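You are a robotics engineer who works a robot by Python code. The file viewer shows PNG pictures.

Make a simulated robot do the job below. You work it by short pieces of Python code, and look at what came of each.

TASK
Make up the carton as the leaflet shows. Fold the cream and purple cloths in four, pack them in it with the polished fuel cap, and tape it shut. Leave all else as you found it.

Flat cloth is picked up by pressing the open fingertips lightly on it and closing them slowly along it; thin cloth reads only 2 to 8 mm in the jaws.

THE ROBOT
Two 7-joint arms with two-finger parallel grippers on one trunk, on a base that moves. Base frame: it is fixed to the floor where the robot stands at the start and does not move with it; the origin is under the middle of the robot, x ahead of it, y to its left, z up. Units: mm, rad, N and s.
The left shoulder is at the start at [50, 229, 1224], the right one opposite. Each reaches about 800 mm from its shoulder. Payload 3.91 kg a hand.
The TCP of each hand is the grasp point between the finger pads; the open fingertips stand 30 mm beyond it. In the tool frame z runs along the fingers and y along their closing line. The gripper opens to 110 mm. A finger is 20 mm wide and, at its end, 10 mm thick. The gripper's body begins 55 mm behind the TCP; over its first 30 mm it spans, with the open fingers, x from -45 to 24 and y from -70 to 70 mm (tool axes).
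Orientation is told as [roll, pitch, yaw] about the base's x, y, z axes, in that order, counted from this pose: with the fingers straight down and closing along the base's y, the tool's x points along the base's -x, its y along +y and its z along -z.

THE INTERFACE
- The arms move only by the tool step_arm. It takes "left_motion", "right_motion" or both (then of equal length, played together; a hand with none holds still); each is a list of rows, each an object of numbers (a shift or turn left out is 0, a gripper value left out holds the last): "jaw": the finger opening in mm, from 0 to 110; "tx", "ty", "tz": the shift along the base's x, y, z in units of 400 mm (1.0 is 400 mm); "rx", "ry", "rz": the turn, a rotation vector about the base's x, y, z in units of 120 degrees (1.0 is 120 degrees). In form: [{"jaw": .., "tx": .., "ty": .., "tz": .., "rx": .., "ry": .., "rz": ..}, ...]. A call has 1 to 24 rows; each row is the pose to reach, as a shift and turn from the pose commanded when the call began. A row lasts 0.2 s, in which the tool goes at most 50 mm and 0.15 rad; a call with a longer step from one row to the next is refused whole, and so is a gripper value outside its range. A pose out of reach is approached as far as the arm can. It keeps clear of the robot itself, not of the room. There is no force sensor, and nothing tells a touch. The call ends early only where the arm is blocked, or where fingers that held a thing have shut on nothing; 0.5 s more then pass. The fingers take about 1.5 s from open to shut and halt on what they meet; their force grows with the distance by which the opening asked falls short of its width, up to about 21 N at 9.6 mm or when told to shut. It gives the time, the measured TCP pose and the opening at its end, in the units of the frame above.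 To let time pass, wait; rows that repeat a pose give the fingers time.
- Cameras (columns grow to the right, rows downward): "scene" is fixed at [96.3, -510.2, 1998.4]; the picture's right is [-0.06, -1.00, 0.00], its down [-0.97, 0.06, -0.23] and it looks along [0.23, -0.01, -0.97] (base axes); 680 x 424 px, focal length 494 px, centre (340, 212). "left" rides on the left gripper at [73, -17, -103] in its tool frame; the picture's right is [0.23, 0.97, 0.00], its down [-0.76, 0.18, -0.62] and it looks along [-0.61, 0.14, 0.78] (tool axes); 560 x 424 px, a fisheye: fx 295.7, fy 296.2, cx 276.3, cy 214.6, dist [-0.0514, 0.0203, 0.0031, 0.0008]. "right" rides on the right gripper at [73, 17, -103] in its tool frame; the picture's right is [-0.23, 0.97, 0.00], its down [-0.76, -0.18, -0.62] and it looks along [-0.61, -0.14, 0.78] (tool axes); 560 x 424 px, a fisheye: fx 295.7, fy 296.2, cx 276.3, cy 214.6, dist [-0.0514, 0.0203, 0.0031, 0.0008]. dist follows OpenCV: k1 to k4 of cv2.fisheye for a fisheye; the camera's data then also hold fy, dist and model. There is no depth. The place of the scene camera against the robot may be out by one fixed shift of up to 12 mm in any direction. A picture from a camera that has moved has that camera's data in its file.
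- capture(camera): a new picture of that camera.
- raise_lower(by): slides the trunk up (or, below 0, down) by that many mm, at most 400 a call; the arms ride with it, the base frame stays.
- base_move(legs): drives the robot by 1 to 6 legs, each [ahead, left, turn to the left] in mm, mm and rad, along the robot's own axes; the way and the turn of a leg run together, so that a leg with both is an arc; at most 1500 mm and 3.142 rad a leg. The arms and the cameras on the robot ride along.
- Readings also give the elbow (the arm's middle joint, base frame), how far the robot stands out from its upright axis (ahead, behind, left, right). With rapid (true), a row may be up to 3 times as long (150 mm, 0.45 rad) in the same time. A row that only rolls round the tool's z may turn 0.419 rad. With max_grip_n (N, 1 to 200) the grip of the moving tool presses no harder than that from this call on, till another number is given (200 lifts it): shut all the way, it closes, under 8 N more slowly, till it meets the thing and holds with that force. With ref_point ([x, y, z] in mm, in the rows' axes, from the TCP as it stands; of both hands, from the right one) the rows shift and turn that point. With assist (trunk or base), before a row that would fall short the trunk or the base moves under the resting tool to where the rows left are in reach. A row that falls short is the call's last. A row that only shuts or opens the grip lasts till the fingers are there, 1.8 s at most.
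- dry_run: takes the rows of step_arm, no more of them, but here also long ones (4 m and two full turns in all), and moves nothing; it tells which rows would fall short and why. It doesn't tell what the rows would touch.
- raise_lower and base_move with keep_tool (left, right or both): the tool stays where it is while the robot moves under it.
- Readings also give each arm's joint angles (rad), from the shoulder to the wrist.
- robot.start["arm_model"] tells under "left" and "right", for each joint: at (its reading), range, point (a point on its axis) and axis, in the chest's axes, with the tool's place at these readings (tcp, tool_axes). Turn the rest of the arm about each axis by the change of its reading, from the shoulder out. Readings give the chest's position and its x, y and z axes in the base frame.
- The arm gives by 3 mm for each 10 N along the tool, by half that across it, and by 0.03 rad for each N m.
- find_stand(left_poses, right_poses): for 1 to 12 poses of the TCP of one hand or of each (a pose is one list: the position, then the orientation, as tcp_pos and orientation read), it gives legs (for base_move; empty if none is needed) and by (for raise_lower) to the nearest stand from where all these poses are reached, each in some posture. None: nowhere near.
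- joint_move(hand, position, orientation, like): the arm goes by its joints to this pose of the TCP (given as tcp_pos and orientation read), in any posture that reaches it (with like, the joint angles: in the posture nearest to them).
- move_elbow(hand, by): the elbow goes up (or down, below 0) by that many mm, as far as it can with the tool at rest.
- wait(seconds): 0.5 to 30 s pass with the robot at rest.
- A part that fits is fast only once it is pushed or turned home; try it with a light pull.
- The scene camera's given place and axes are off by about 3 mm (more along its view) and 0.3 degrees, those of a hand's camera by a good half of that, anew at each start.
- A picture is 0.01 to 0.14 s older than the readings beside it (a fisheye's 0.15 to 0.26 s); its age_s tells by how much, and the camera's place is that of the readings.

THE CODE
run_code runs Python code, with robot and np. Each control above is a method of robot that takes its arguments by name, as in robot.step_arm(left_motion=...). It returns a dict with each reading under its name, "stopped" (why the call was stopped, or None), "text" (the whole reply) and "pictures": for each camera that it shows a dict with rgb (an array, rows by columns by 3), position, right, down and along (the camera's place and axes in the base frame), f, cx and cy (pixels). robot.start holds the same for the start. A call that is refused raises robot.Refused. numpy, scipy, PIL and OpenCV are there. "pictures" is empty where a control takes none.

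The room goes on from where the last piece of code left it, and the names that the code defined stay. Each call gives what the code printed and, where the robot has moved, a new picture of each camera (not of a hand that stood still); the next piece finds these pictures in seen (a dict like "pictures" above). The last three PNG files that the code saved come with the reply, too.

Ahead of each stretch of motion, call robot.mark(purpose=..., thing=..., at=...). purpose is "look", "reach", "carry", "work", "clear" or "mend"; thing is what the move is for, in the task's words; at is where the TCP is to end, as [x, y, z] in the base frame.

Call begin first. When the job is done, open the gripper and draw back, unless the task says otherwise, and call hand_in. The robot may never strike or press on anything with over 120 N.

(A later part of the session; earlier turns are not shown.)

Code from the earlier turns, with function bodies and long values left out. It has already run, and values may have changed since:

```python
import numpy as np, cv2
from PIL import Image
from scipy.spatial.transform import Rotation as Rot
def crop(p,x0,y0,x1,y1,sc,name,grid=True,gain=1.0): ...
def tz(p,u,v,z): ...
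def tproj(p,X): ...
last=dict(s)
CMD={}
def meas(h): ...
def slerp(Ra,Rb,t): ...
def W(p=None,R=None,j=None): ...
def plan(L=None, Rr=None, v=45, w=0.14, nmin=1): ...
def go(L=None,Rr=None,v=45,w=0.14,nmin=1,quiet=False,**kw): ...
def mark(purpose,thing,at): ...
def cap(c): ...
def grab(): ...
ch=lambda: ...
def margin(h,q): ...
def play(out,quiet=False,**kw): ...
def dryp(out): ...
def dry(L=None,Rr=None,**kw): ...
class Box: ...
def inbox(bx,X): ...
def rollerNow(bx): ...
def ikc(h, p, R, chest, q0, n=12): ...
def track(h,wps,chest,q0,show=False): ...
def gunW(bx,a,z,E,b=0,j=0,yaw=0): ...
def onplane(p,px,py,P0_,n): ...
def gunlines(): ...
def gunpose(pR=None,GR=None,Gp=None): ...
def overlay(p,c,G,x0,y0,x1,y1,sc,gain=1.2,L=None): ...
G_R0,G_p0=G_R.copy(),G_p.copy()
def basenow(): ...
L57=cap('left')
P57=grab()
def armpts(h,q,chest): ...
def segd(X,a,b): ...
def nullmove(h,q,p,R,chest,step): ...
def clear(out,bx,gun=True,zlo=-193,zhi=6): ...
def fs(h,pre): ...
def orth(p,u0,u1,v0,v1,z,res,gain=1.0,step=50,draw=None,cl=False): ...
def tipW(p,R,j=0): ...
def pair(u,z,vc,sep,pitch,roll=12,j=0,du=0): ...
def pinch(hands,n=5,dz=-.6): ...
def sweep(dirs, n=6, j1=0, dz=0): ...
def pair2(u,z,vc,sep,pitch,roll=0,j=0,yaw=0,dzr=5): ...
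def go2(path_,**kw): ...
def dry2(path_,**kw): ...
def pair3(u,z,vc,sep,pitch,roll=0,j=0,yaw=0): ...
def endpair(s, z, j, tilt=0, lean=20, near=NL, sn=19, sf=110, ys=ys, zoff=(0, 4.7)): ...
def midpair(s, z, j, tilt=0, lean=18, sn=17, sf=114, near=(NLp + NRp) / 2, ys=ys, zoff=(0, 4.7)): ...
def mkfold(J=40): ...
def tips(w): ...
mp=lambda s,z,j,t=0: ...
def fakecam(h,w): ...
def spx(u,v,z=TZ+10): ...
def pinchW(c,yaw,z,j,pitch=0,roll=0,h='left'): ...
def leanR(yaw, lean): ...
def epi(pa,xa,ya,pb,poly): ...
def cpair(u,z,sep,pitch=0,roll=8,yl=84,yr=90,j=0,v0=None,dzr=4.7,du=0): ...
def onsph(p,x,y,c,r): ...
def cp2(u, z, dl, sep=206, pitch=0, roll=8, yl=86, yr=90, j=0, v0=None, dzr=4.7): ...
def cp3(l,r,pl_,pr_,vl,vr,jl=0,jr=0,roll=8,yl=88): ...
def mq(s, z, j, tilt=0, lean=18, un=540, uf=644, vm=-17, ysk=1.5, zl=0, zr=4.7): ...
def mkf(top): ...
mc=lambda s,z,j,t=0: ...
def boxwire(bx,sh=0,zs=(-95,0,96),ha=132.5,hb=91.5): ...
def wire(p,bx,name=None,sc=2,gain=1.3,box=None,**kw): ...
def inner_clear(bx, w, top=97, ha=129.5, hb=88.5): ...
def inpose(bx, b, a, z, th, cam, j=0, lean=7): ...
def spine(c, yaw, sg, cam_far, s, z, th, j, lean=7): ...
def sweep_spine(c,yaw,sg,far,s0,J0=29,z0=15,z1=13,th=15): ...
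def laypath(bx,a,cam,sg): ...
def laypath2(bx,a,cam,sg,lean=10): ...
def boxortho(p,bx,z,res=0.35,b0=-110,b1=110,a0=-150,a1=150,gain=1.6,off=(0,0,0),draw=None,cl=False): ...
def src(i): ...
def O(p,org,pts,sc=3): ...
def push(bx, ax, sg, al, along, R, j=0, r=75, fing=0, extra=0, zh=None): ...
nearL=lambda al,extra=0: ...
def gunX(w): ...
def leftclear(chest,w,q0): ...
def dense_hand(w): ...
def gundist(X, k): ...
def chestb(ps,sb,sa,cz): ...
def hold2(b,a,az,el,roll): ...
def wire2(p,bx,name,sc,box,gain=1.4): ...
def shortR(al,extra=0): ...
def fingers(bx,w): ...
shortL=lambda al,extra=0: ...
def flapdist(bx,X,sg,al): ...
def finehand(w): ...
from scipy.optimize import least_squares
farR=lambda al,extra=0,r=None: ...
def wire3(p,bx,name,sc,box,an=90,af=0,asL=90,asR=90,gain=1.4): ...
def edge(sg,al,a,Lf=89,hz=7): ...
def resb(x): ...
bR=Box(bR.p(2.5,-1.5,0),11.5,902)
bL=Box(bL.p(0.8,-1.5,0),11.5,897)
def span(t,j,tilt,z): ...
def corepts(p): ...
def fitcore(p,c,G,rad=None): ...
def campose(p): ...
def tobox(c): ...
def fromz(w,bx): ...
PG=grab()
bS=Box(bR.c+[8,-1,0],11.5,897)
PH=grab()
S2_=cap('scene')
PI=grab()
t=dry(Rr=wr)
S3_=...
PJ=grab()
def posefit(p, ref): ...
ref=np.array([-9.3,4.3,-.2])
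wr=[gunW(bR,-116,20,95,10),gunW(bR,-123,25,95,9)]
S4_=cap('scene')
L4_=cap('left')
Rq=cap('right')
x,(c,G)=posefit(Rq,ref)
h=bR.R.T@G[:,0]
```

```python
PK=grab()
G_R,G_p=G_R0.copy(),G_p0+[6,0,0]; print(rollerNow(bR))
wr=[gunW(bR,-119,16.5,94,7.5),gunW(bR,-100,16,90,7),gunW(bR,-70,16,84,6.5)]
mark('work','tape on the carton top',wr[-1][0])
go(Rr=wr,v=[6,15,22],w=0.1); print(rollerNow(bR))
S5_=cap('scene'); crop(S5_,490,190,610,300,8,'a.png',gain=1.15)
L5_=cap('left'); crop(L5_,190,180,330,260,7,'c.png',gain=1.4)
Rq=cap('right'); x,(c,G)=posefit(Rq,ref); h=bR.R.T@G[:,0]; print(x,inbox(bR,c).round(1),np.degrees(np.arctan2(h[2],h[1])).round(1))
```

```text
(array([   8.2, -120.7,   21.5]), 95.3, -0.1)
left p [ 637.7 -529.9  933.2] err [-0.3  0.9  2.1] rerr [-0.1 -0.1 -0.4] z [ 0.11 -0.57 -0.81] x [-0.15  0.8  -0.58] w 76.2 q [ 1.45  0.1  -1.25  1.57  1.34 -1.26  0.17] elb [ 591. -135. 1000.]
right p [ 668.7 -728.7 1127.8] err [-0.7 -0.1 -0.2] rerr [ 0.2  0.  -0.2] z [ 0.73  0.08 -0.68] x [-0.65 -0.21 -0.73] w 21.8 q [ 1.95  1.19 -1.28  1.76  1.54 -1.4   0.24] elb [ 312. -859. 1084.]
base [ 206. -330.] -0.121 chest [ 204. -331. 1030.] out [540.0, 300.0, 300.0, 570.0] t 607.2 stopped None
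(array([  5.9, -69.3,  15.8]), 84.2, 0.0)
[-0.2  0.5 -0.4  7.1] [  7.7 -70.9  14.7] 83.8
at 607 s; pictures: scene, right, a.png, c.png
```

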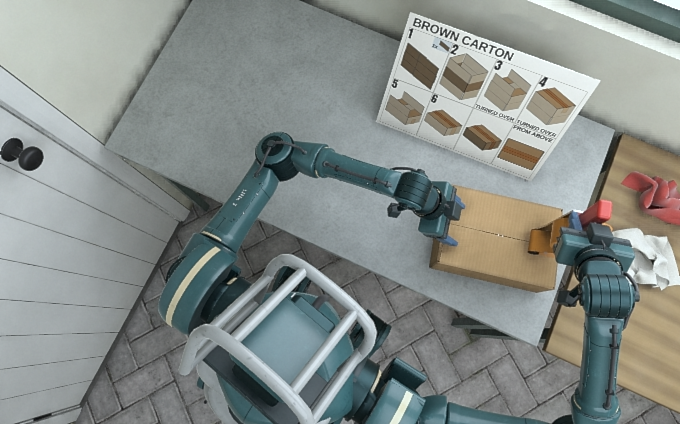

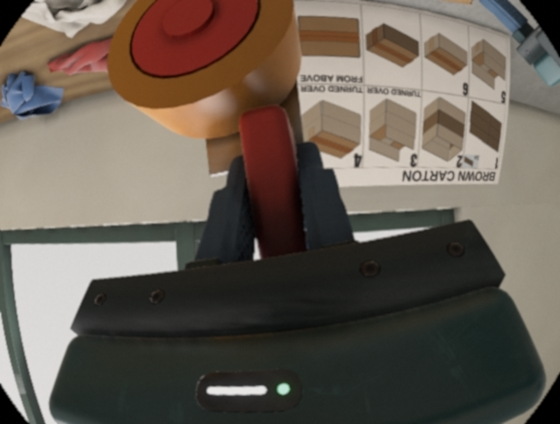

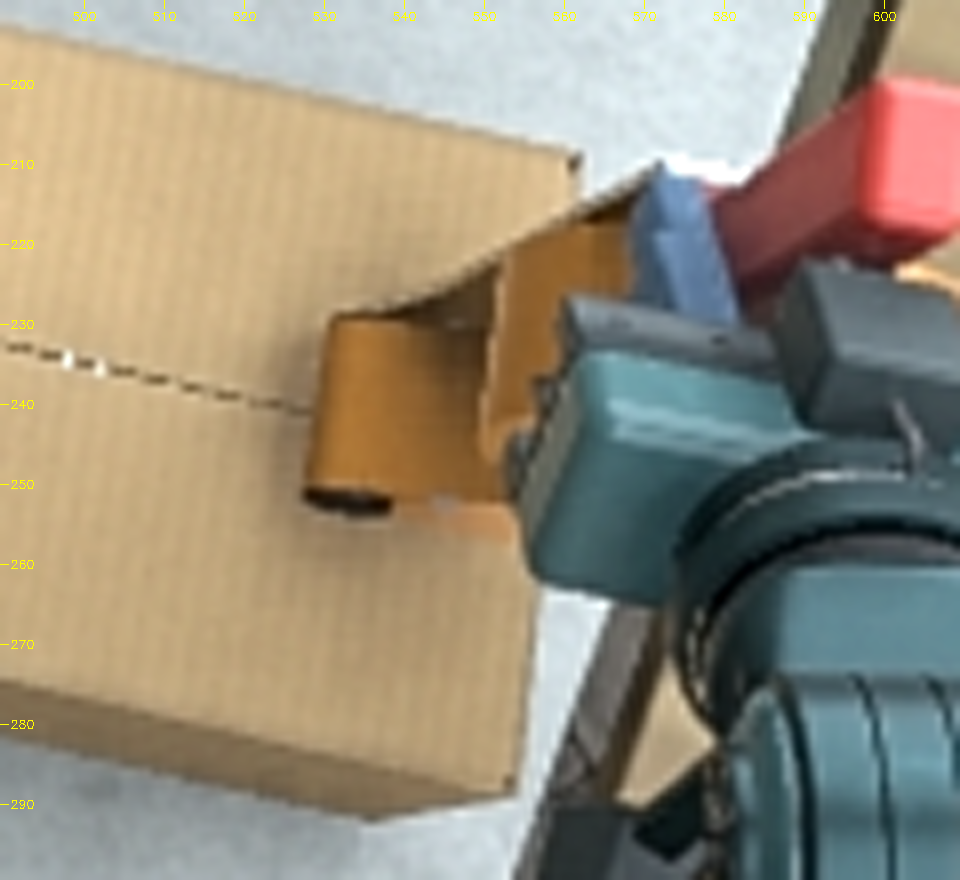

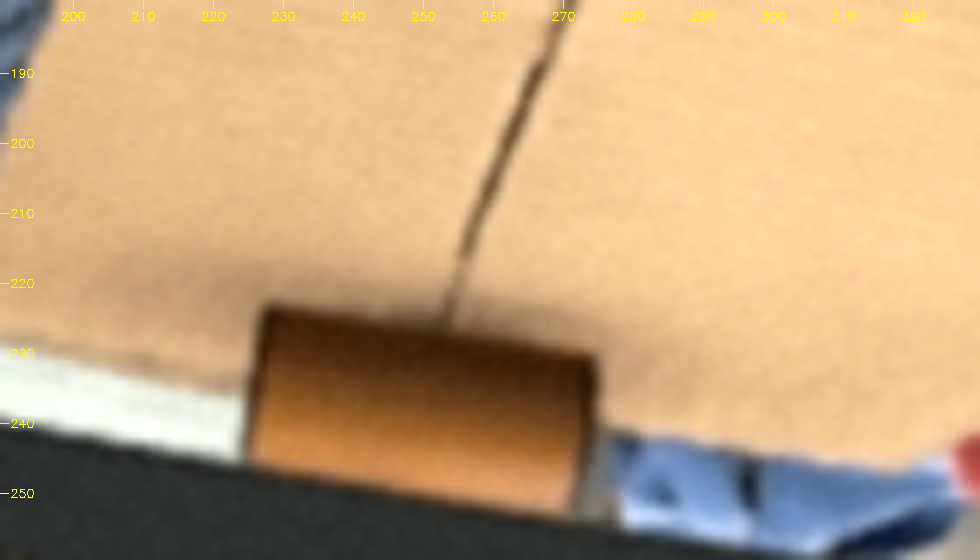

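```python
PL=grab(); Lp=L5_
f=lambda q,a: inbox(bL,onplane(Lp,*q,bL.p(0,a,0),bL.R[:,1])).round(1)
print('roller underside',f((227,223.2),-72),f((251,226.8),-72),f((274.5,230.3),-72))
print('right end of top',f((200,231.5),-128),f((222,235.5),-128),f((280,241.5),-128),f((315,246),-128))
print('seam at a',[f(q,a) for q,a in (((256,216.5),-39),)], 'left end',f((289,131),127),f((296,126.5),127))
crop(S5_,520,235,570,270,20,'a.png',gain=1.1)
crop(Lp,215,205,290,255,13,'b.png',gain=1.5)
crop(P57['left'] if 'left' in P57 else L57,110,90,230,190,8,'c.png',gain=1.5)
```

```text
roller underside [-22.9 -72.    6.4] [  3.2 -72.    5.8] [ 29.  -72.    5.3]
right end of top [ -56.4 -128.     9.9] [ -28. -128.   10.] [  45.9 -128.     5.2] [  92.7 -128.     3.9]
seam at a [array([  4.6, -39. ,   2.7])] left end [  1.3 127.    7.3] [  4.2 127.    4.1]
at 607 s; pictures: a.png, b.png, c.png
```

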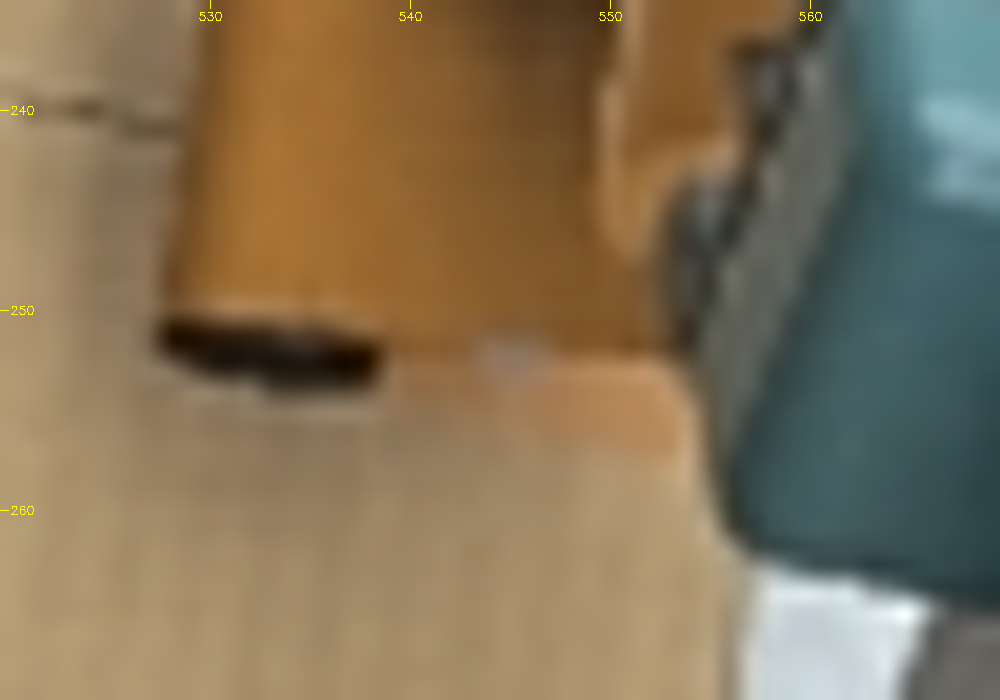

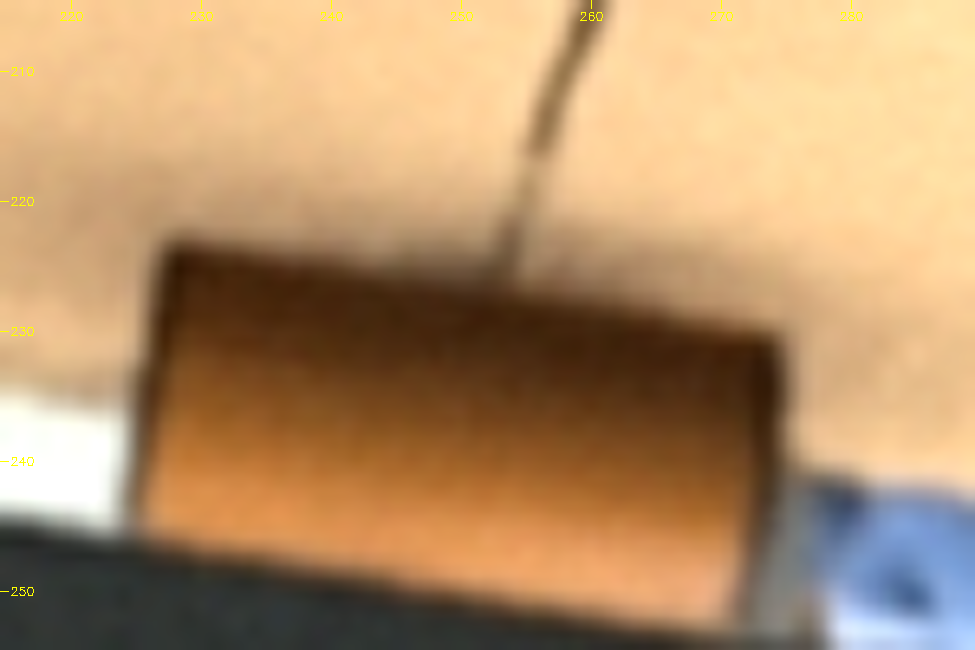

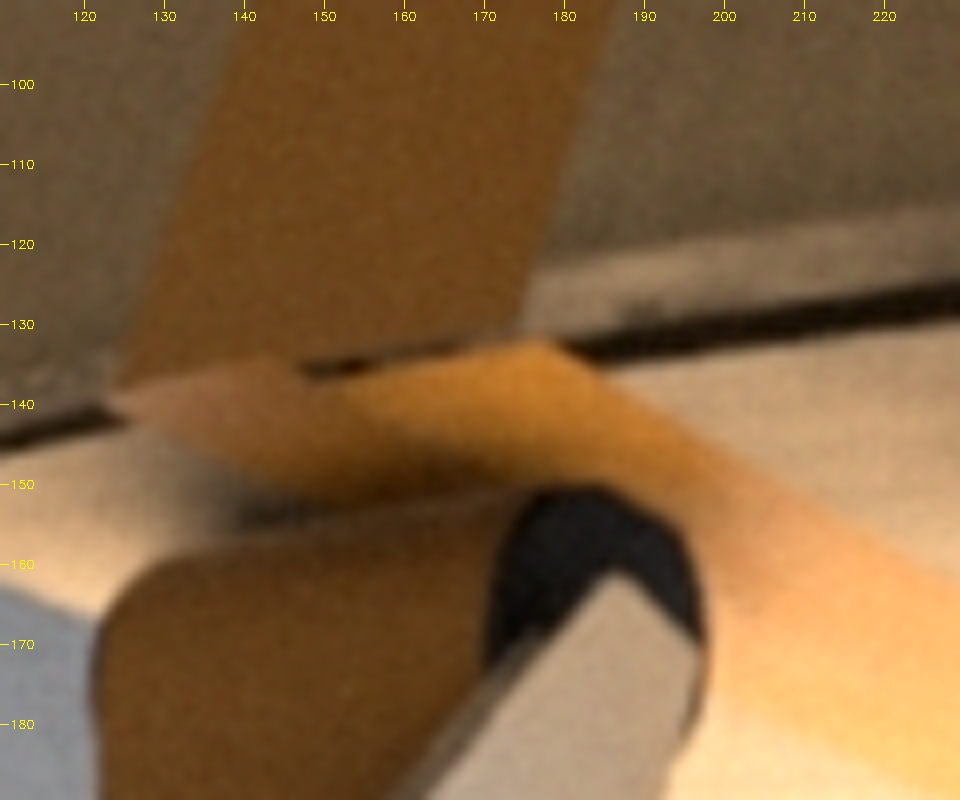

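```python
ks_=[(-64,13.5,83,6.5),(-15,13.5,81,6),(42,13.5,79,5.5)]
wr=[gunW(bR,*k) for k in ks_]
XL=finehand(CMD['left']+(76,)); XLb=np.array([inbox(bR,x) for x in XL])
print([round(gundist(XLb,k)) for k in ks_])
clear(plan([W()]*3,wr,v=[6,28,28]),bR,zlo=-100)
t=dry(Rr=wr)
if 'every row' in t:
    mark('work','tape on the carton top',wr[-1][0])
    go(Rr=wr,v=[6,24,24],w=0.1); print(rollerNow(bR))
    S6_=cap('scene'); crop(S6_,430,170,600,300,6,'a.png',gain=1.15)
    L6_=cap('left'); crop(L6_,160,130,380,260,4,'c.png',gain=1.4)
    Rq=cap('right'); x,(c,G)=posefit(Rq,ref); h=bR.R.T@G[:,0]; print(x,inbox(bR,c).round(1),np.degrees(np.arctan2(h[2],h[1])).round(1))
```

```text
[141, 88, 27]
R-box [0, 0, 0, 0, 0, 0, 0, 0]
Rzmin [905, 904, 904, 904, 904, 904, 904, 904]
L-box [0, 0, 0, 0, 0, 0, 0, 0]
L-R [147, 144, 128, 112, 95, 77, 58, 39]
R-Larm [249, 244, 226, 208, 191, 171, 153, 135]
every row is in reach
left p [ 637.7 -529.9  933.2] err [-0.3  0.9  2.1] rerr [-0.1 -0.1 -0.4] z [ 0.11 -0.57 -0.81] x [-0.15  0.8  -0.58] w 76.2 q [ 1.45  0.1  -1.25  1.57  1.34 -1.26  0.17] elb [ 591. -135.  999.]
right p [ 640.9 -600.4 1126.9] err [-1.6  0.7  1.1] rerr [-0.4 -0.5  0. ] z [ 0.75  0.01 -0.66] x [-0.63 -0.28 -0.72] w 21.8 q [ 2.03  0.99 -1.31  2.04  1.42 -1.52  0.65] elb [ 359. -832. 1116.]
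base [ 206. -330.] -0.121 chest [ 204. -331. 1030.] out [500.0, 300.0, 300.0, 540.0] t 609.3 stopped None
(array([ 5.6, 41.3, 14.7]), 78.5, -0.4)
[ -0.  -91.2  12.4   2. ] [-204.8  110.2  211.1] -179.3
at 609 s; pictures: scene, right, a.png, c.png
```

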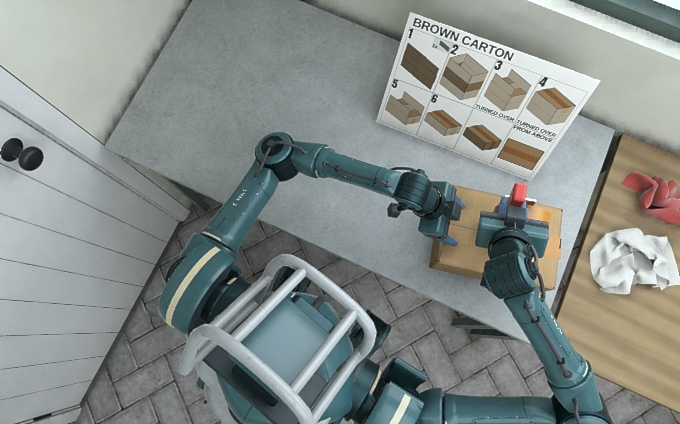

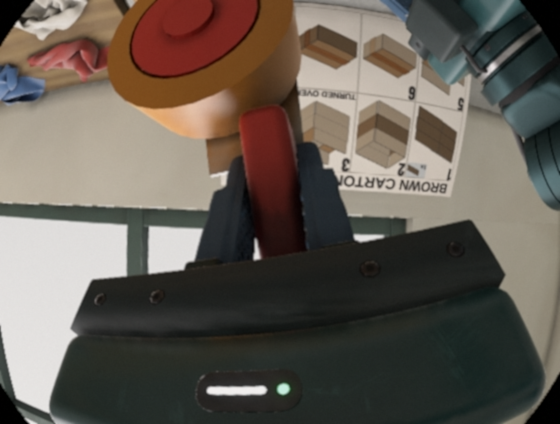

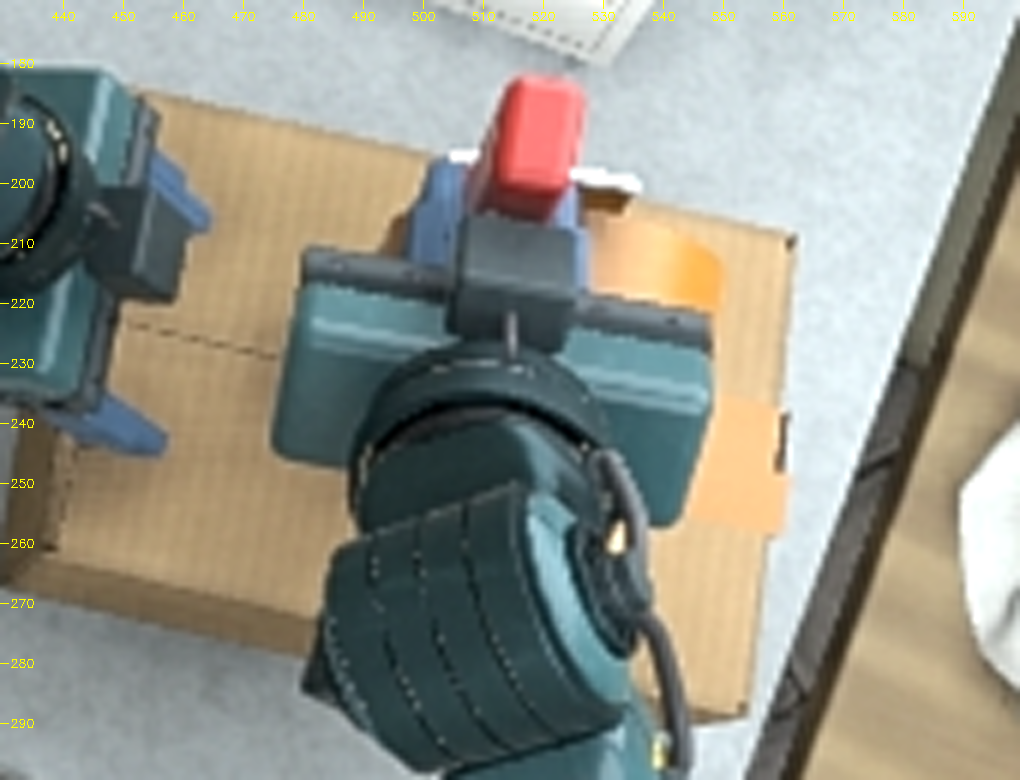

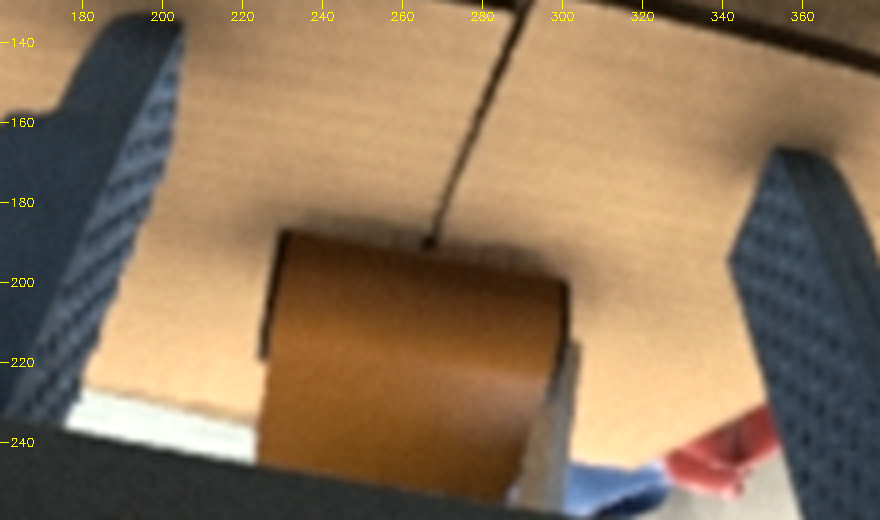

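```python
PM=grab()
chest=np.r_[ch(),basenow()[2]]; qL=np.array(last['left_joint angles']); qR=np.array(last['right_joint angles'])
KF3=[(42,14,79),(70,14,60),(100,14,47),(125,14,40),(143,5,35),(141,-12,30),(141,-35,28),(141,-52,26),(146,-45,45),(146,-42,62)]
XG=[gunX(gunW(bR,*k,5)) for k in KF3]
print(track('right',[gunW(bR,*k,5) for k in KF3],chest,qR))
pl_,Rl_=CMD['left']
for az,el,roll in [(52,35,60),(52,35,-30),(52,35,30),(52,35,0),(45,35,30),(45,40,45),(60,30,45),(45,30,60),(52,35,90)]:
    wz=hold2(74,114,az,el,roll); w=fromz(wz,bL); X=finehand(w); Xb=np.array([inbox(bR,x) for x in X])
    g=min(gundist(Xb,k) for k in KF3); g2=min(np.linalg.norm(X[:,None]-Y[None],axis=-1).min() for Y in XG)
    q,e,a,elb=ikc('left',w[0],w[1],chest,qL,n=3); P=armpts('left',q,chest); cl=min(min(segd(Y,P[3],P[5]).min(),segd(Y,P[1],P[3]).min()) for Y in XG)
    o=[]
    for sgn in(1,-1):
        qq=q
        for k in range(3):
            qq=nullmove('left',qq,w[0],w[1],chest,.25*sgn); P=armpts('left',qq,chest)
            o.append((int(P[3][2]),int(min(min(segd(Y,P[3],P[5]).min(),segd(Y,P[1],P[3]).min()) for Y in XG)),round(margin('left',qq),2)))
    cam=w[0]+w[1]@[73,-17,-103]
    print((az,el,roll),'turn',round(np.degrees(Rot.from_matrix(w[1]@Rl_.T).magnitude())),'gap',round(g),round(g2),'umax',X[:,0].max().round(),'q',q.round(2),'elbz',int(elb[2]),'arm',int(cl),'cam',inbox(bL,cam).round(),o)
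```

```text
(0.12, 0.5)
(52, 35, 60) turn 92 gap 33 30 umax 860.0 q [ 1.35  0.05 -1.03  0.91  1.93 -1.41 -2.18] elbz 971 arm 62 cam [202. 189.  50.] [(955, 59, 0.41), (942, 54, 0.35), (931, 51, 0.29), (989, 65, 0.48), (1008, 67, 0.5), (1026, 68, 0.44)]
(52, 35, -30) turn 33 gap 24 23 umax 856.0 q [ 1.35  0.05 -1.04  0.91  1.94 -1.41 -0.61] elbz 973 arm 63 cam [120. 256.  47.] [(957, 59, 0.41), (943, 54, 0.36), (931, 51, 0.3), (990, 65, 0.49), (1009, 67, 0.51), (1028, 69, 0.43)]
(52, 35, 30) turn 65 gap 19 27 umax 858.0 q [ 1.35  0.05 -1.04  0.91  1.94 -1.41 -1.66] elbz 972 arm 63 cam [184. 219.  33.] [(956, 59, 0.41), (942, 54, 0.35), (931, 51, 0.29), (989, 65, 0.48), (1008, 67, 0.51), (1027, 68, 0.44)]
(52, 35, 0) turn 42 gap 15 16 umax 856.0 q [ 1.35  0.05 -1.04  0.91  1.94 -1.41 -1.14] elbz 970 arm 63 cam [153. 243.  29.] [(954, 59, 0.41), (941, 55, 0.36), (929, 52, 0.29), (988, 65, 0.48), (1007, 67, 0.51), (1026, 68, 0.44)]
(45, 35, 30) turn 72 gap 31 28 umax 879.0 q [ 1.41 -0.04 -1.05  0.69  1.99 -1.54 -1.83] elbz 989 arm 48 cam [196. 205.  33.] [(978, 42, 0.33), (967, 37, 0.28), (959, 33, 0.24), (1003, 50, 0.38), (1017, 52, 0.4), (1032, 54, 0.36)]
(45, 40, 45) turn 84 gap 33 29 umax 868.0 q [ 1.45 -0.05 -1.09  0.7   1.96 -1.55 -2.06] elbz 1000 arm 46 cam [203. 187.  52.] [(987, 38, 0.32), (976, 30, 0.28), (967, 25, 0.23), (1014, 49, 0.37), (1028, 51, 0.39), (1043, 53, 0.39)]
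(60, 30, 45) turn 72 gap 14 19 umax 846.0 q [ 1.26  0.14 -1.01  1.11  1.9  -1.25 -1.78] elbz 945 arm 78 cam [182. 222.  28.] [(926, 74, 0.49), (910, 71, 0.43), (897, 63, 0.35), (966, 80, 0.59), (987, 81, 0.61), (1009, 83, 0.49)]
(45, 30, 60) turn 98 gap 35 31 umax 884.0 q [ 1.37 -0.04 -1.    0.67  2.02 -1.54 -2.39] elbz 979 arm 50 cam [212. 175.  38.] [(968, 47, 0.32), (959, 44, 0.28), (951, 40, 0.23), (991, 51, 0.39), (1005, 53, 0.4), (1019, 54, 0.34)]
(52, 35, 90) turn 120 gap 26 27 umax 861.0 q [ 1.33  0.04 -0.99  0.91  1.89 -1.43 -2.7 ] elbz 965 arm 62 cam [205. 163.  75.] [(950, 58, 0.32), (937, 54, 0.32), (927, 47, 0.27), (982, 64, 0.27), (1001, 66, 0.23), (1019, 68, 0.18)]
at 609 s; pictures: none, as the robot has not moved
```

```python
for az,el,roll in [(55,35,-35),(55,35,-45),(58,35,-45),(58,35,-55),(58,30,-45),(62,33,-55),(55,30,-40)]:
    wz=hold2(77,114,az,el,roll); w=fromz(wz,bL); X=finehand(w); Xb=np.array([inbox(bR,x) for x in X])
    g=[round(gundist(Xb,k)) for k in KF3]; g2=min(np.linalg.norm(X[:,None]-Y[None],axis=-1).min() for Y in XG)
    q,e,a,elb=ikc('left',w[0],w[1],chest,qL,n=3); P=armpts('left',q,chest); cl=[int(min(segd(Y,P[3],P[5]).min(),segd(Y,P[1],P[3]).min())) for Y in XG]
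    print((az,el,roll),'turn',round(np.degrees(Rot.from_matrix(w[1]@Rl_.T).magnitude())),'gap',g,round(g2),'umax',X[:,0].max().round(),'elbz',int(elb[2]),'arm',cl[3:],'cam',inbox(bL,w[0]+w[1]@[73,-17,-103]).round(),'tipz',wz[0][2]+30*wz[1][2,2])
```

```text
(55, 35, -35) turn 33 gap [63, 35, 24, 21, 21, 21, 21, 22, 21, 21] 21 umax 848.0 elbz 968 arm [127, 112, 96, 78, 67, 119, 143] cam [110. 259.  51.] tipz 15.408563820557884
(55, 35, -45) turn 37 gap [63, 40, 22, 21, 21, 21, 22, 22, 21, 21] 19 umax 850.0 elbz 968 arm [127, 113, 96, 78, 67, 119, 143] cam [100. 258.  59.] tipz 15.58455930679138
(58, 35, -45) turn 37 gap [63, 38, 17, 17, 17, 17, 18, 18, 17, 17] 15 umax 840.0 elbz 963 arm [125, 112, 98, 80, 71, 121, 141] cam [ 93. 259.  59.] tipz 15.58455930679138
(58, 35, -55) turn 43 gap [64, 40, 19, 19, 19, 19, 20, 20, 19, 19] 16 umax 842.0 elbz 962 arm [125, 112, 98, 80, 71, 121, 141] cam [ 84. 257.  69.] tipz 15.408563820557884
(58, 30, -45) turn 40 gap [64, 43, 23, 20, 20, 20, 21, 21, 20, 20] 20 umax 845.0 elbz 949 arm [134, 119, 107, 90, 75, 130, 148] cam [ 95. 262.  48.] tipz 16.247448713915887
(62, 33, -55) turn 46 gap [64, 39, 16, 16, 16, 11, 11, 11, 11, 16] 14 umax 829.0 elbz 950 arm [124, 111, 103, 85, 74, 125, 138] cam [ 75. 259.  65.] tipz 15.680403858521476
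(55, 30, -40) turn 38 gap [64, 42, 29, 24, 24, 24, 24, 25, 24, 24] 26 umax 854.0 elbz 956 arm [135, 120, 103, 87, 70, 127, 150] cam [107. 261.  44.] tipz 16.200843473953576
at 609 s; pictures: none, as the robot has not moved
```

```python
pl_,Rl_=CMD['left']; CMD['left']=(pl_+[0,0,-3.7],Rl_); pl_=CMD['left'][0]
w2=fromz(hold2(77,113,55,30,-40),bL); R2=w2[1]; tip2=inbox(bL,w2[0]+30*R2[:,2]); print(tip2)
def tipat(b,a,z,t,j): R=slerp(Rl_,R2,t); return W(bL.p(b,a,z)-30*R[:,2],R,j)
wl=[tipat(3,104,24,0.03,72),tipat(25,114,36,.35,40),tipat(60,116,36,.8,10),tipat(77,114,27,1,0),tipat(77,113,tip2[2]-2.5,1,0)]
out=plan(wl,None,v=[20,13,18,20,8])
XR=np.vstack([XG[0]])
for w in out['left']:
    X=finehand(w); Xb=np.array([inbox(bL,x) for x in X]); m=(np.abs(Xb[:,0])<92)&(np.abs(Xb[:,1])<131)
    print(round(Xb[m,2].min()),round(np.linalg.norm(X[:,None]-XR[None],axis=-1).min()),round(w[2]),end=' | ')
print(); t=dryp(out)
if 'every row' in t:
    mark('work','carton',wl[-1][0]); play(out); print(rollerNow(bR),fingers(bL,meas('left')+(0,)))
    L7_=cap('left'); crop(L7_,0,0,560,300,2,'c.png',gain=1.4)
```

```text
[ 77.    113.     16.201]
17 45 72 | 18 49 61 | 20 53 51 | 23 57 40 | 21 60 30 | 21 62 20 | 22 67 10 | 17 69 5 | 14 72 0 | 7 70 0 | 0 69 0 | 
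every row is in reach
left p [ 723.  -494.4  928.6] err [-0.4  1.   2.9] rerr [ 0.  -0.1 -0.5] z [-0.35 -0.79 -0.5 ] x [-0.43  0.61 -0.66] w 0.0 q [ 1.26  0.06 -0.92  0.96  1.88 -1.39 -0.41] elb [ 580. -143.  948.]
right p [ 641.1 -600.3 1127. ] err [-1.4  0.8  1.2] rerr [-0.3 -0.4  0.2] z [ 0.75  0.02 -0.66] x [-0.63 -0.28 -0.72] w 21.8 q [ 2.03  0.99 -1.3   2.04  1.42 -1.52  0.65] elb [ 359. -832. 1117.]
base [ 206. -330.] -0.121 chest [ 205. -331. 1030.] out [640.0, 300.0, 310.0, 540.0] t 611.8 stopped None
(array([ 5.7, 41.8, 14.8]), 78.7, -0.4) [array([ 73., 115.,  19.]), array([ 81., 113.,  14.])]
at 612 s; pictures: scene, left, c.png
```

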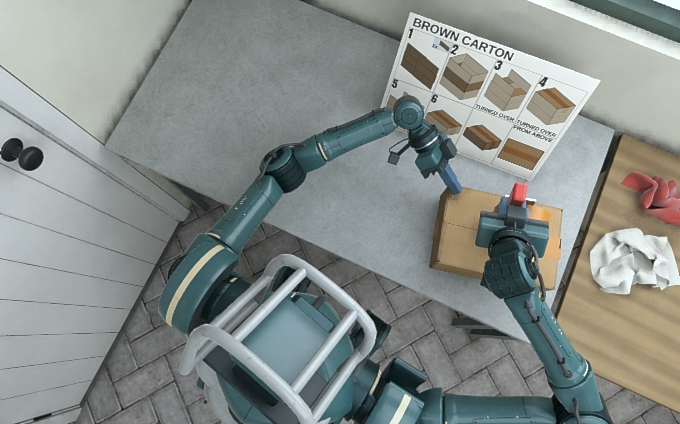

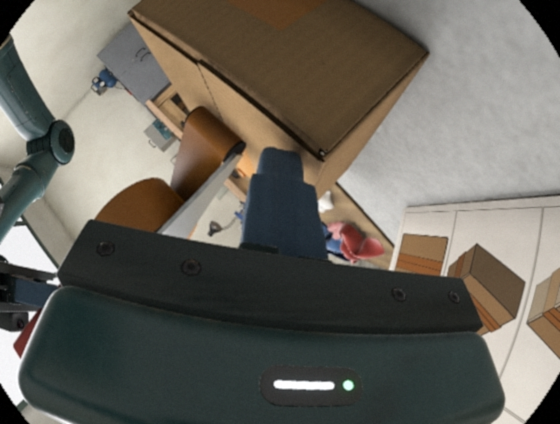

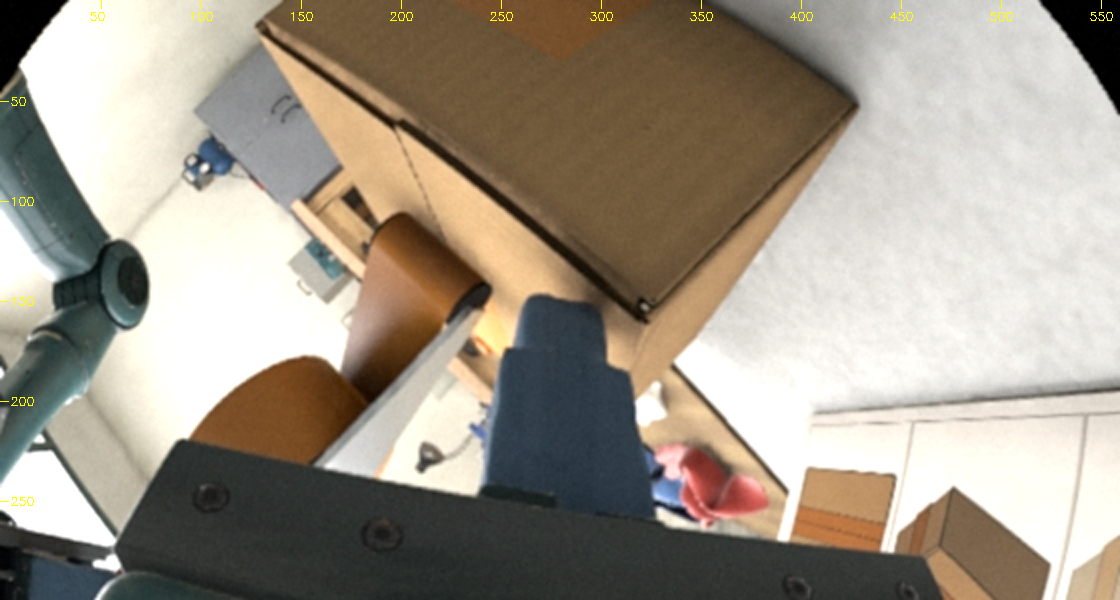

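```python
PN=grab()
ks_=[(72,13.5,61,5),(100,13.3,48,4),(122,13,41,3.5)]
wr=[gunW(bR,*k) for k in ks_]
clear(plan([W()]*3,wr,v=24,w=0.1),bR,zlo=-100)
t=dry(Rr=wr)
if 'every row' in t:
    mark('work','tape on the carton top',wr[-1][0])
    go(Rr=wr,v=24,w=0.1); print(rollerNow(bR))
    S8_=cap('scene'); crop(S8_,410,170,600,300,6,'a.png',gain=1.15)
    L8_=cap('left'); c,G=gunpose()
    Image.fromarray(overlay(L8_,c+(bL.p(0,0,0)-bR.p(0,0,0)),G,110,0,350,230,4,gain=1.4,L=gunlines()[:2])).save('c.png')
```

```text
R-box [0, 0, 0, 0, 0, 0, 0, 0, 0, 0]
Rzmin [902, 902, 902, 904, 903, 903, 903, 904, 904, 904]
L-box [0, 0, 0, 0, 0, 0, 0, 0, 0, 0]
L-R [63, 58, 53, 48, 45, 42, 38, 34, 31, 31]
R-Larm [238, 222, 208, 195, 185, 177, 168, 160, 149, 139]
every row is in reach
left p [ 723.  -494.4  928.4] err [-0.4  1.   2.7] rerr [-0.  -0.1 -0.5] z [-0.35 -0.79 -0.5 ] x [-0.43  0.61 -0.66] w 0.0 q [ 1.26  0.06 -0.92  0.97  1.88 -1.39 -0.41] elb [ 580. -143.  948.]
right p [ 597.9 -396.9 1076.9] err [-1.1  0.4 -0.5] rerr [-0.1 -0.   0.1] z [ 0.82 -0.36 -0.45] x [-0.56 -0.68 -0.48] w 21.8 q [ 2.41  0.14 -1.74  2.07  1.35 -1.75  1.1 ] elb [ 431. -612. 1259.]
base [ 206. -330.] -0.121 chest [ 205. -332. 1030.] out [640.0, 300.0, 310.0, 310.0] t 614.3 stopped None
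(array([  2.8, 122.2,  12.8]), 40.9, -0.1)
at 614 s; pictures: scene, right, a.png, c.png
```

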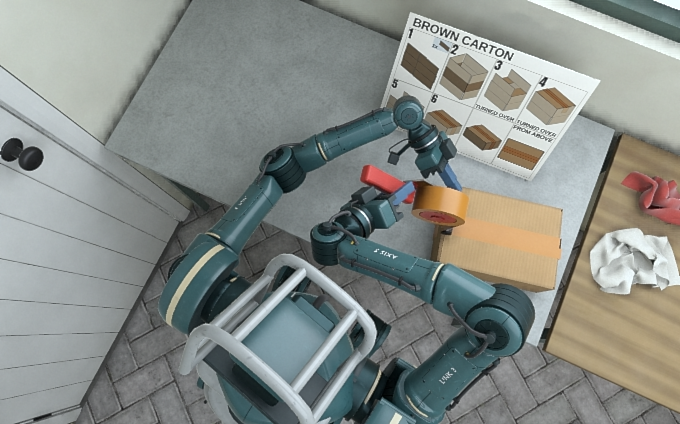

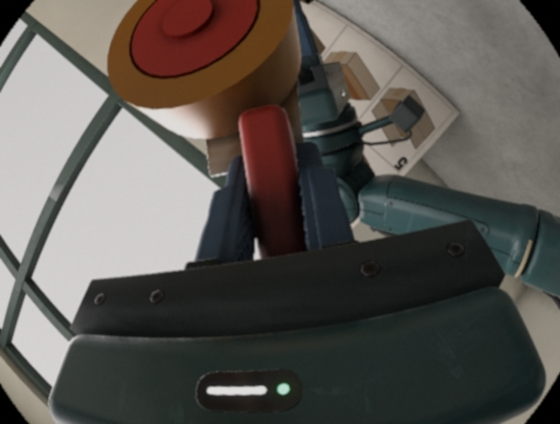

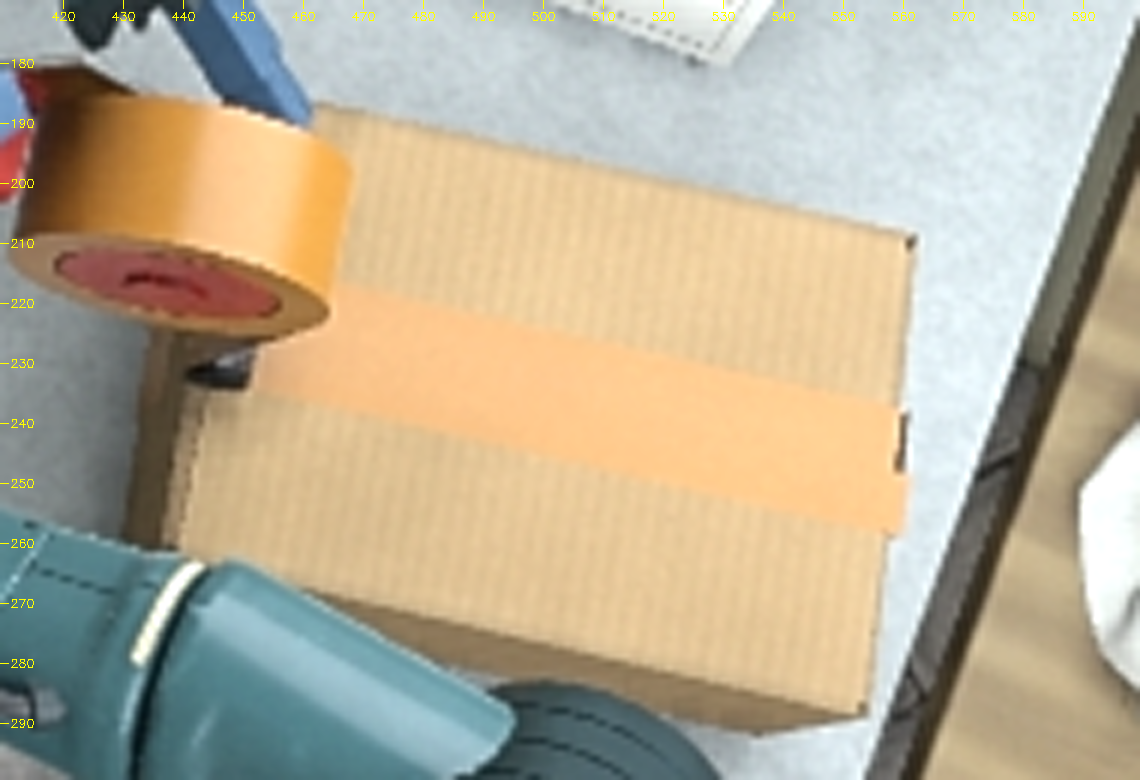

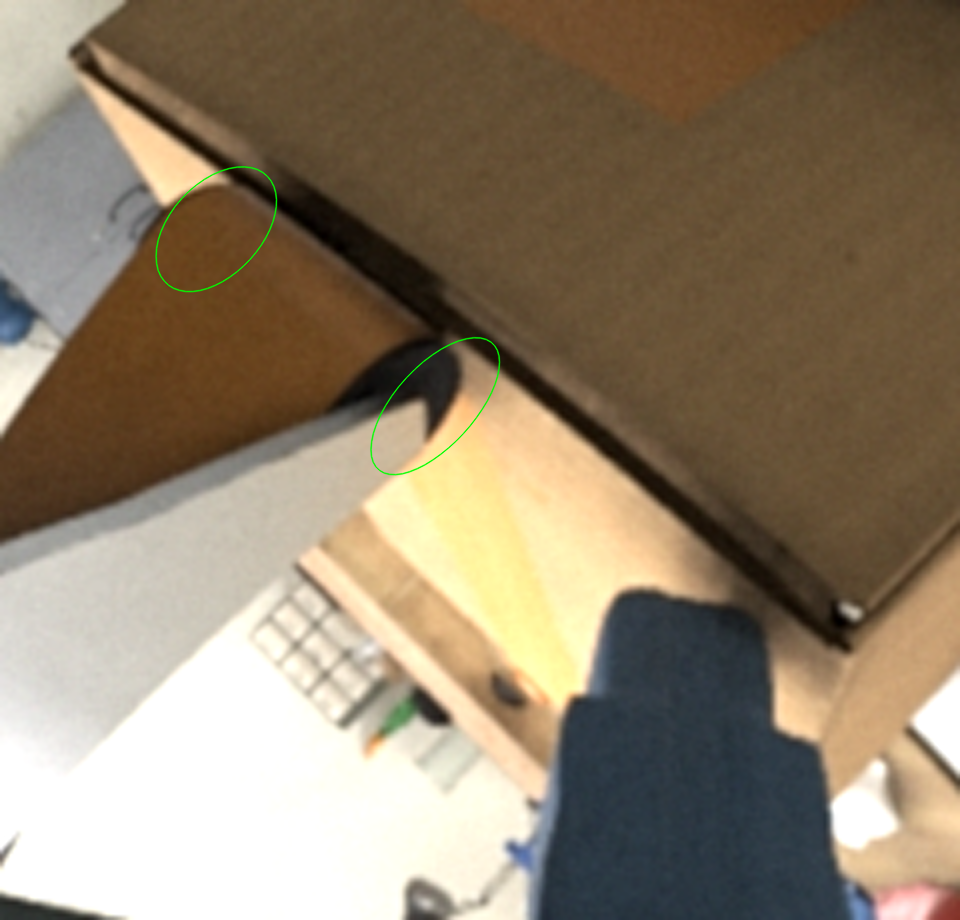

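```python
PO=grab(); Lp=L8_
crop(Lp,150,20,260,130,9,'a.png',gain=1.7)
# the left wall as this camera sees it
def resw(x):
    b_=Box(x[:2],x[2],x[3]); o=[]
    for X,q in (((92,130,5),(322.5,160)),((-92,130,5),(128,14)),((92,130,-97),(428,52))): o.append(tproj(Lp,b_.p(*X))-q)
    return np.r_[np.concatenate(o),(x[2]-13)*.5]
s=least_squares(resw,[*bL.c[:2],11.5,897]); print(s.x.round(1),resw(s.x).round(1)); bW=Box(s.x[:2],s.x[2],s.x[3])
print('wall centre in bL',inbox(bL,bW.p(0,130,5)).round(1))
for b_ in (22,25,28): print('roller far end',b_,inbox(bW,onplane(Lp,209.5,99.5,bW.p(b_,0,0),bW.R[:,0])).round(1))
print('scene near end',[inbox(bS,tz(S8_,445.3,231.7,897+z_)).round(1) for z_ in (15,18)],'near-left corner',inbox(bS,tz(S8_,437.5,261,897+5)).round(1))
print('bottom tail',[inbox(bW,onplane(Lp,*q,bW.p(0,130,0),bW.R[:,1])).round(1) for q in [(281,31),(226,0)]])
```

```text
[ 668.5 -645.9   14.3  895.5] [ 0.1 -0.1 -0.1 -0.  -0.1  0.1  0.7]
wall centre in bL [  1.7 127.6   3.5]
roller far end 22 [ 22.  122.   16.5]
roller far end 25 [ 25.  126.5  17.5]
roller far end 28 [ 28.  131.   18.5]
scene near end [array([-25.8, 126.2,  15. ]), array([-26.5, 126.7,  18. ])] near-left corner [-92.9 129.1   5. ]
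bottom tail [array([ 21.5, 130. , -41.6]), array([-29.9, 130. , -42.8])]
at 614 s; pictures: a.png
```

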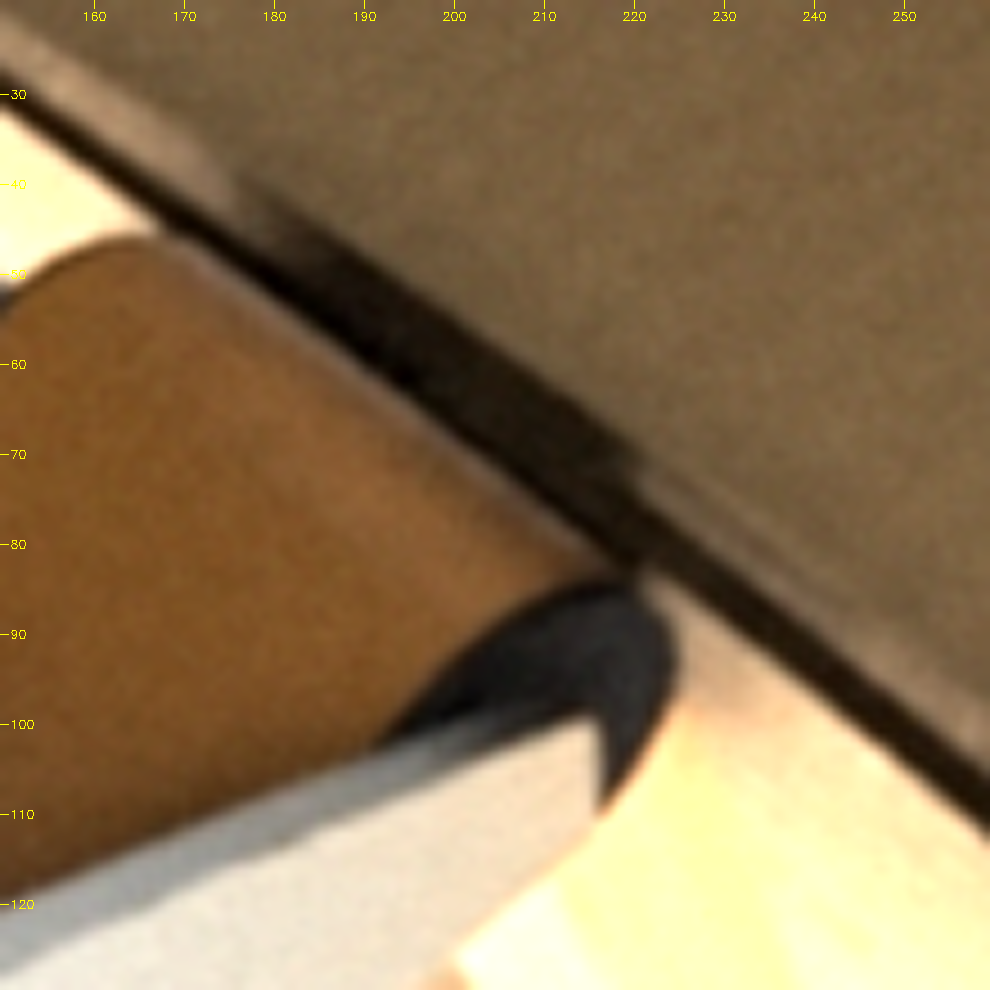

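```python
chest=np.r_[ch(),basenow()[2]]
ks_=[(126,11,40,4,.5),(130,7.5,39,4,1),(133,3,37,4,1.5),(133.5,-3,34,4,2),(133,-15,31,4,2),(133,-60,30,4,2)]
wr=[gunW(bR,*k[:4],yaw=k[4]) for k in ks_]
cutk=[gunW(bR,*k,4,yaw=2) for k in [(133,-60,40),(134,-58,50),(135,-55,60)]]
print(track('right',wr+cutk,chest,np.array(last['right_joint angles']),True))
clear(plan([W()]*9,wr+cutk,v=14,w=0.1),bR,zlo=-100)
t=dry(Rr=wr+cutk)
if 'every row' in t:
    mark('work','tape on the carton top',wr[-1][0])
    go(Rr=wr,v=[8,8,8,8,12,12],w=0.08); print(rollerNow(bR))
    L9_=cap('left'); crop(L9_,110,0,400,200,3,'c.png',gain=1.6)
```

```text
[ 2.52  0.09 -1.83  2.07  1.42 -1.64  1.13] 0.37 0.0 elb [ 409. -595. 1280.]
    [ 2.52  0.06 -1.83  2.07  1.42 -1.64  1.14] 0.37 0.1 elb [ 410. -586. 1280.]
    [ 2.52  0.01 -1.85  2.07  1.41 -1.65  1.16] 0.36 0.2 elb [ 412. -571. 1279.]
    [ 2.52 -0.06 -1.87  2.07  1.4  -1.66  1.18] 0.34 0.4 elb [ 415. -551. 1277.]
    [ 2.49 -0.13 -1.9   2.07  1.38 -1.69  1.22] 0.27 0.0 elb [ 423. -529. 1269.]
    [ 2.36 -0.21 -1.95  2.08  1.3  -1.74  1.33] 0.19 0.4 elb [ 451. -509. 1238.]
    [ 2.42 -0.01 -1.92  2.15  1.31 -1.63  1.33] 0.36 0.1 elb [ 438. -568. 1257.]
    [ 2.39  0.21 -1.85  2.21  1.29 -1.57  1.28] 0.31 0.1 elb [ 433. -637. 1251.]
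    [ 2.33  0.44 -1.77  2.24  1.29 -1.53  1.21] 0.27 0.1 elb [ 424. -705. 1225.]
(0.19, 0.4)
R-box [0, 0, 0, 0, 0, 0, 0, 0, 0, 0, 0, 0, 0, 0, 0, 0, 0, 0, 0, 0]
Rzmin [902, 898, 894, 891, 888, 881, 876, 864, 853, 842, 830, 830, 830, 831, 831, 832, 833, 833, 834, 835]
L-box [0, 0, 0, 0, 0, 0, 0, 0, 0, 0, 0, 0, 0, 0, 0, 0, 0, 0, 0, 0]
L-R [32, 32, 35, 35, 35, 36, 37, 37, 40, 42, 39, 41, 42, 40, 39, 35, 34, 34, 33, 33]
R-Larm [135, 132, 129, 127, 126, 120, 115, 112, 105, 98, 93, 102, 112, 123, 130, 139, 146, 149, 152, 156]
every row is in reach
left p [ 722.9 -494.3  928.4] err [-0.4  1.1  2.7] rerr [-0.  -0.1 -0.5] z [-0.35 -0.79 -0.5 ] x [-0.43  0.61 -0.66] w 0.0 q [ 1.26  0.06 -0.92  0.97  1.88 -1.39 -0.41] elb [ 580. -143.  947.]
right p [ 586.  -359.7  977.6] err [-0.1  0.4  1.7] rerr [-2.2 -0.5  0.3] z [ 0.85 -0.41 -0.32] x [-0.51 -0.79 -0.34] w 33.0 q [ 2.37 -0.22 -1.96  2.07  1.3  -1.76  1.31] elb [ 449. -505. 1238.]
base [ 206. -330.] -0.121 chest [ 205. -331. 1030.] out [640.0, 300.0, 310.0, 300.0] t 617.6 stopped None
(array([  4.9, 128.4, -51.9]), 27.8, -2.0)
at 618 s; pictures: scene, right, c.png
```

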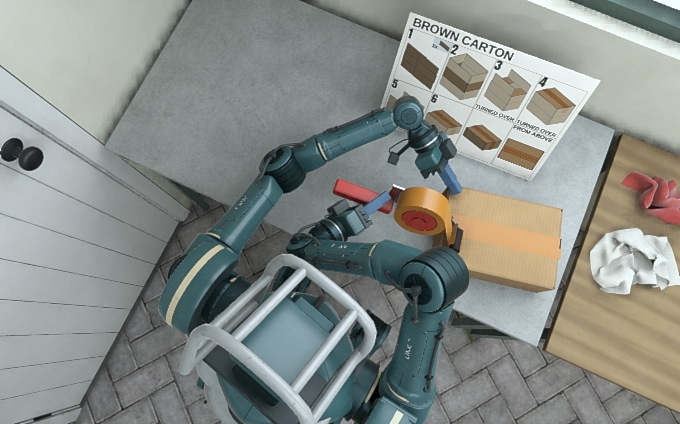

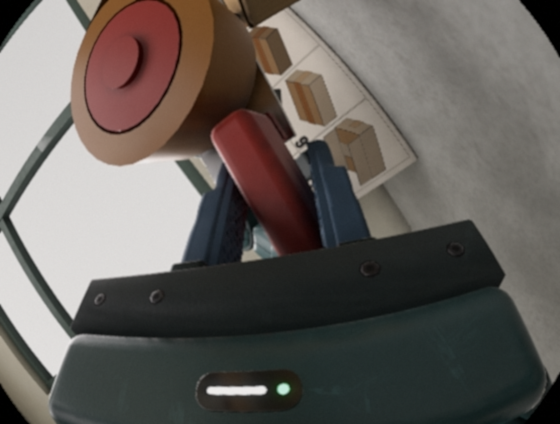

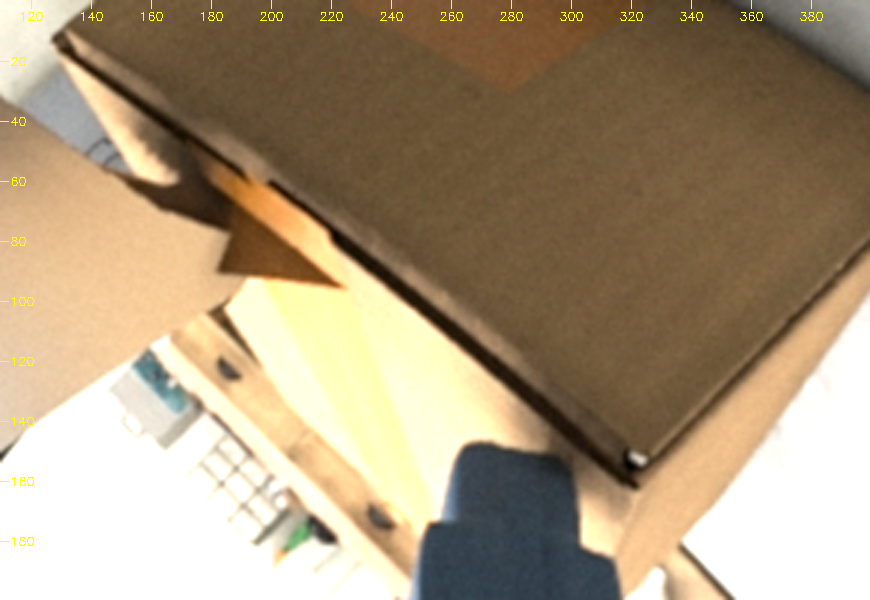

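```python
PP=grab(); Rq=cap('right'); Sq=cap('scene'); Lq=cap('left')
crop(Sq,310,150,490,290,6,'a.png',gain=1.15)
crop(Rq,50,0,400,290,3,'b.png',gain=1.6)
crop(Lq,0,0,380,260,3,'c.png',gain=1.3)
p_,R_=meas('right'); print('TCP in box',inbox(bR,p_).round(1),'cmd',inbox(bR,CMD['right'][0]).round(1))
```

```text
TCP in box [-13.7 295.2  75.6] cmd [-13.7 294.8  73.9]
at 618 s; pictures: a.png, b.png, c.png
```

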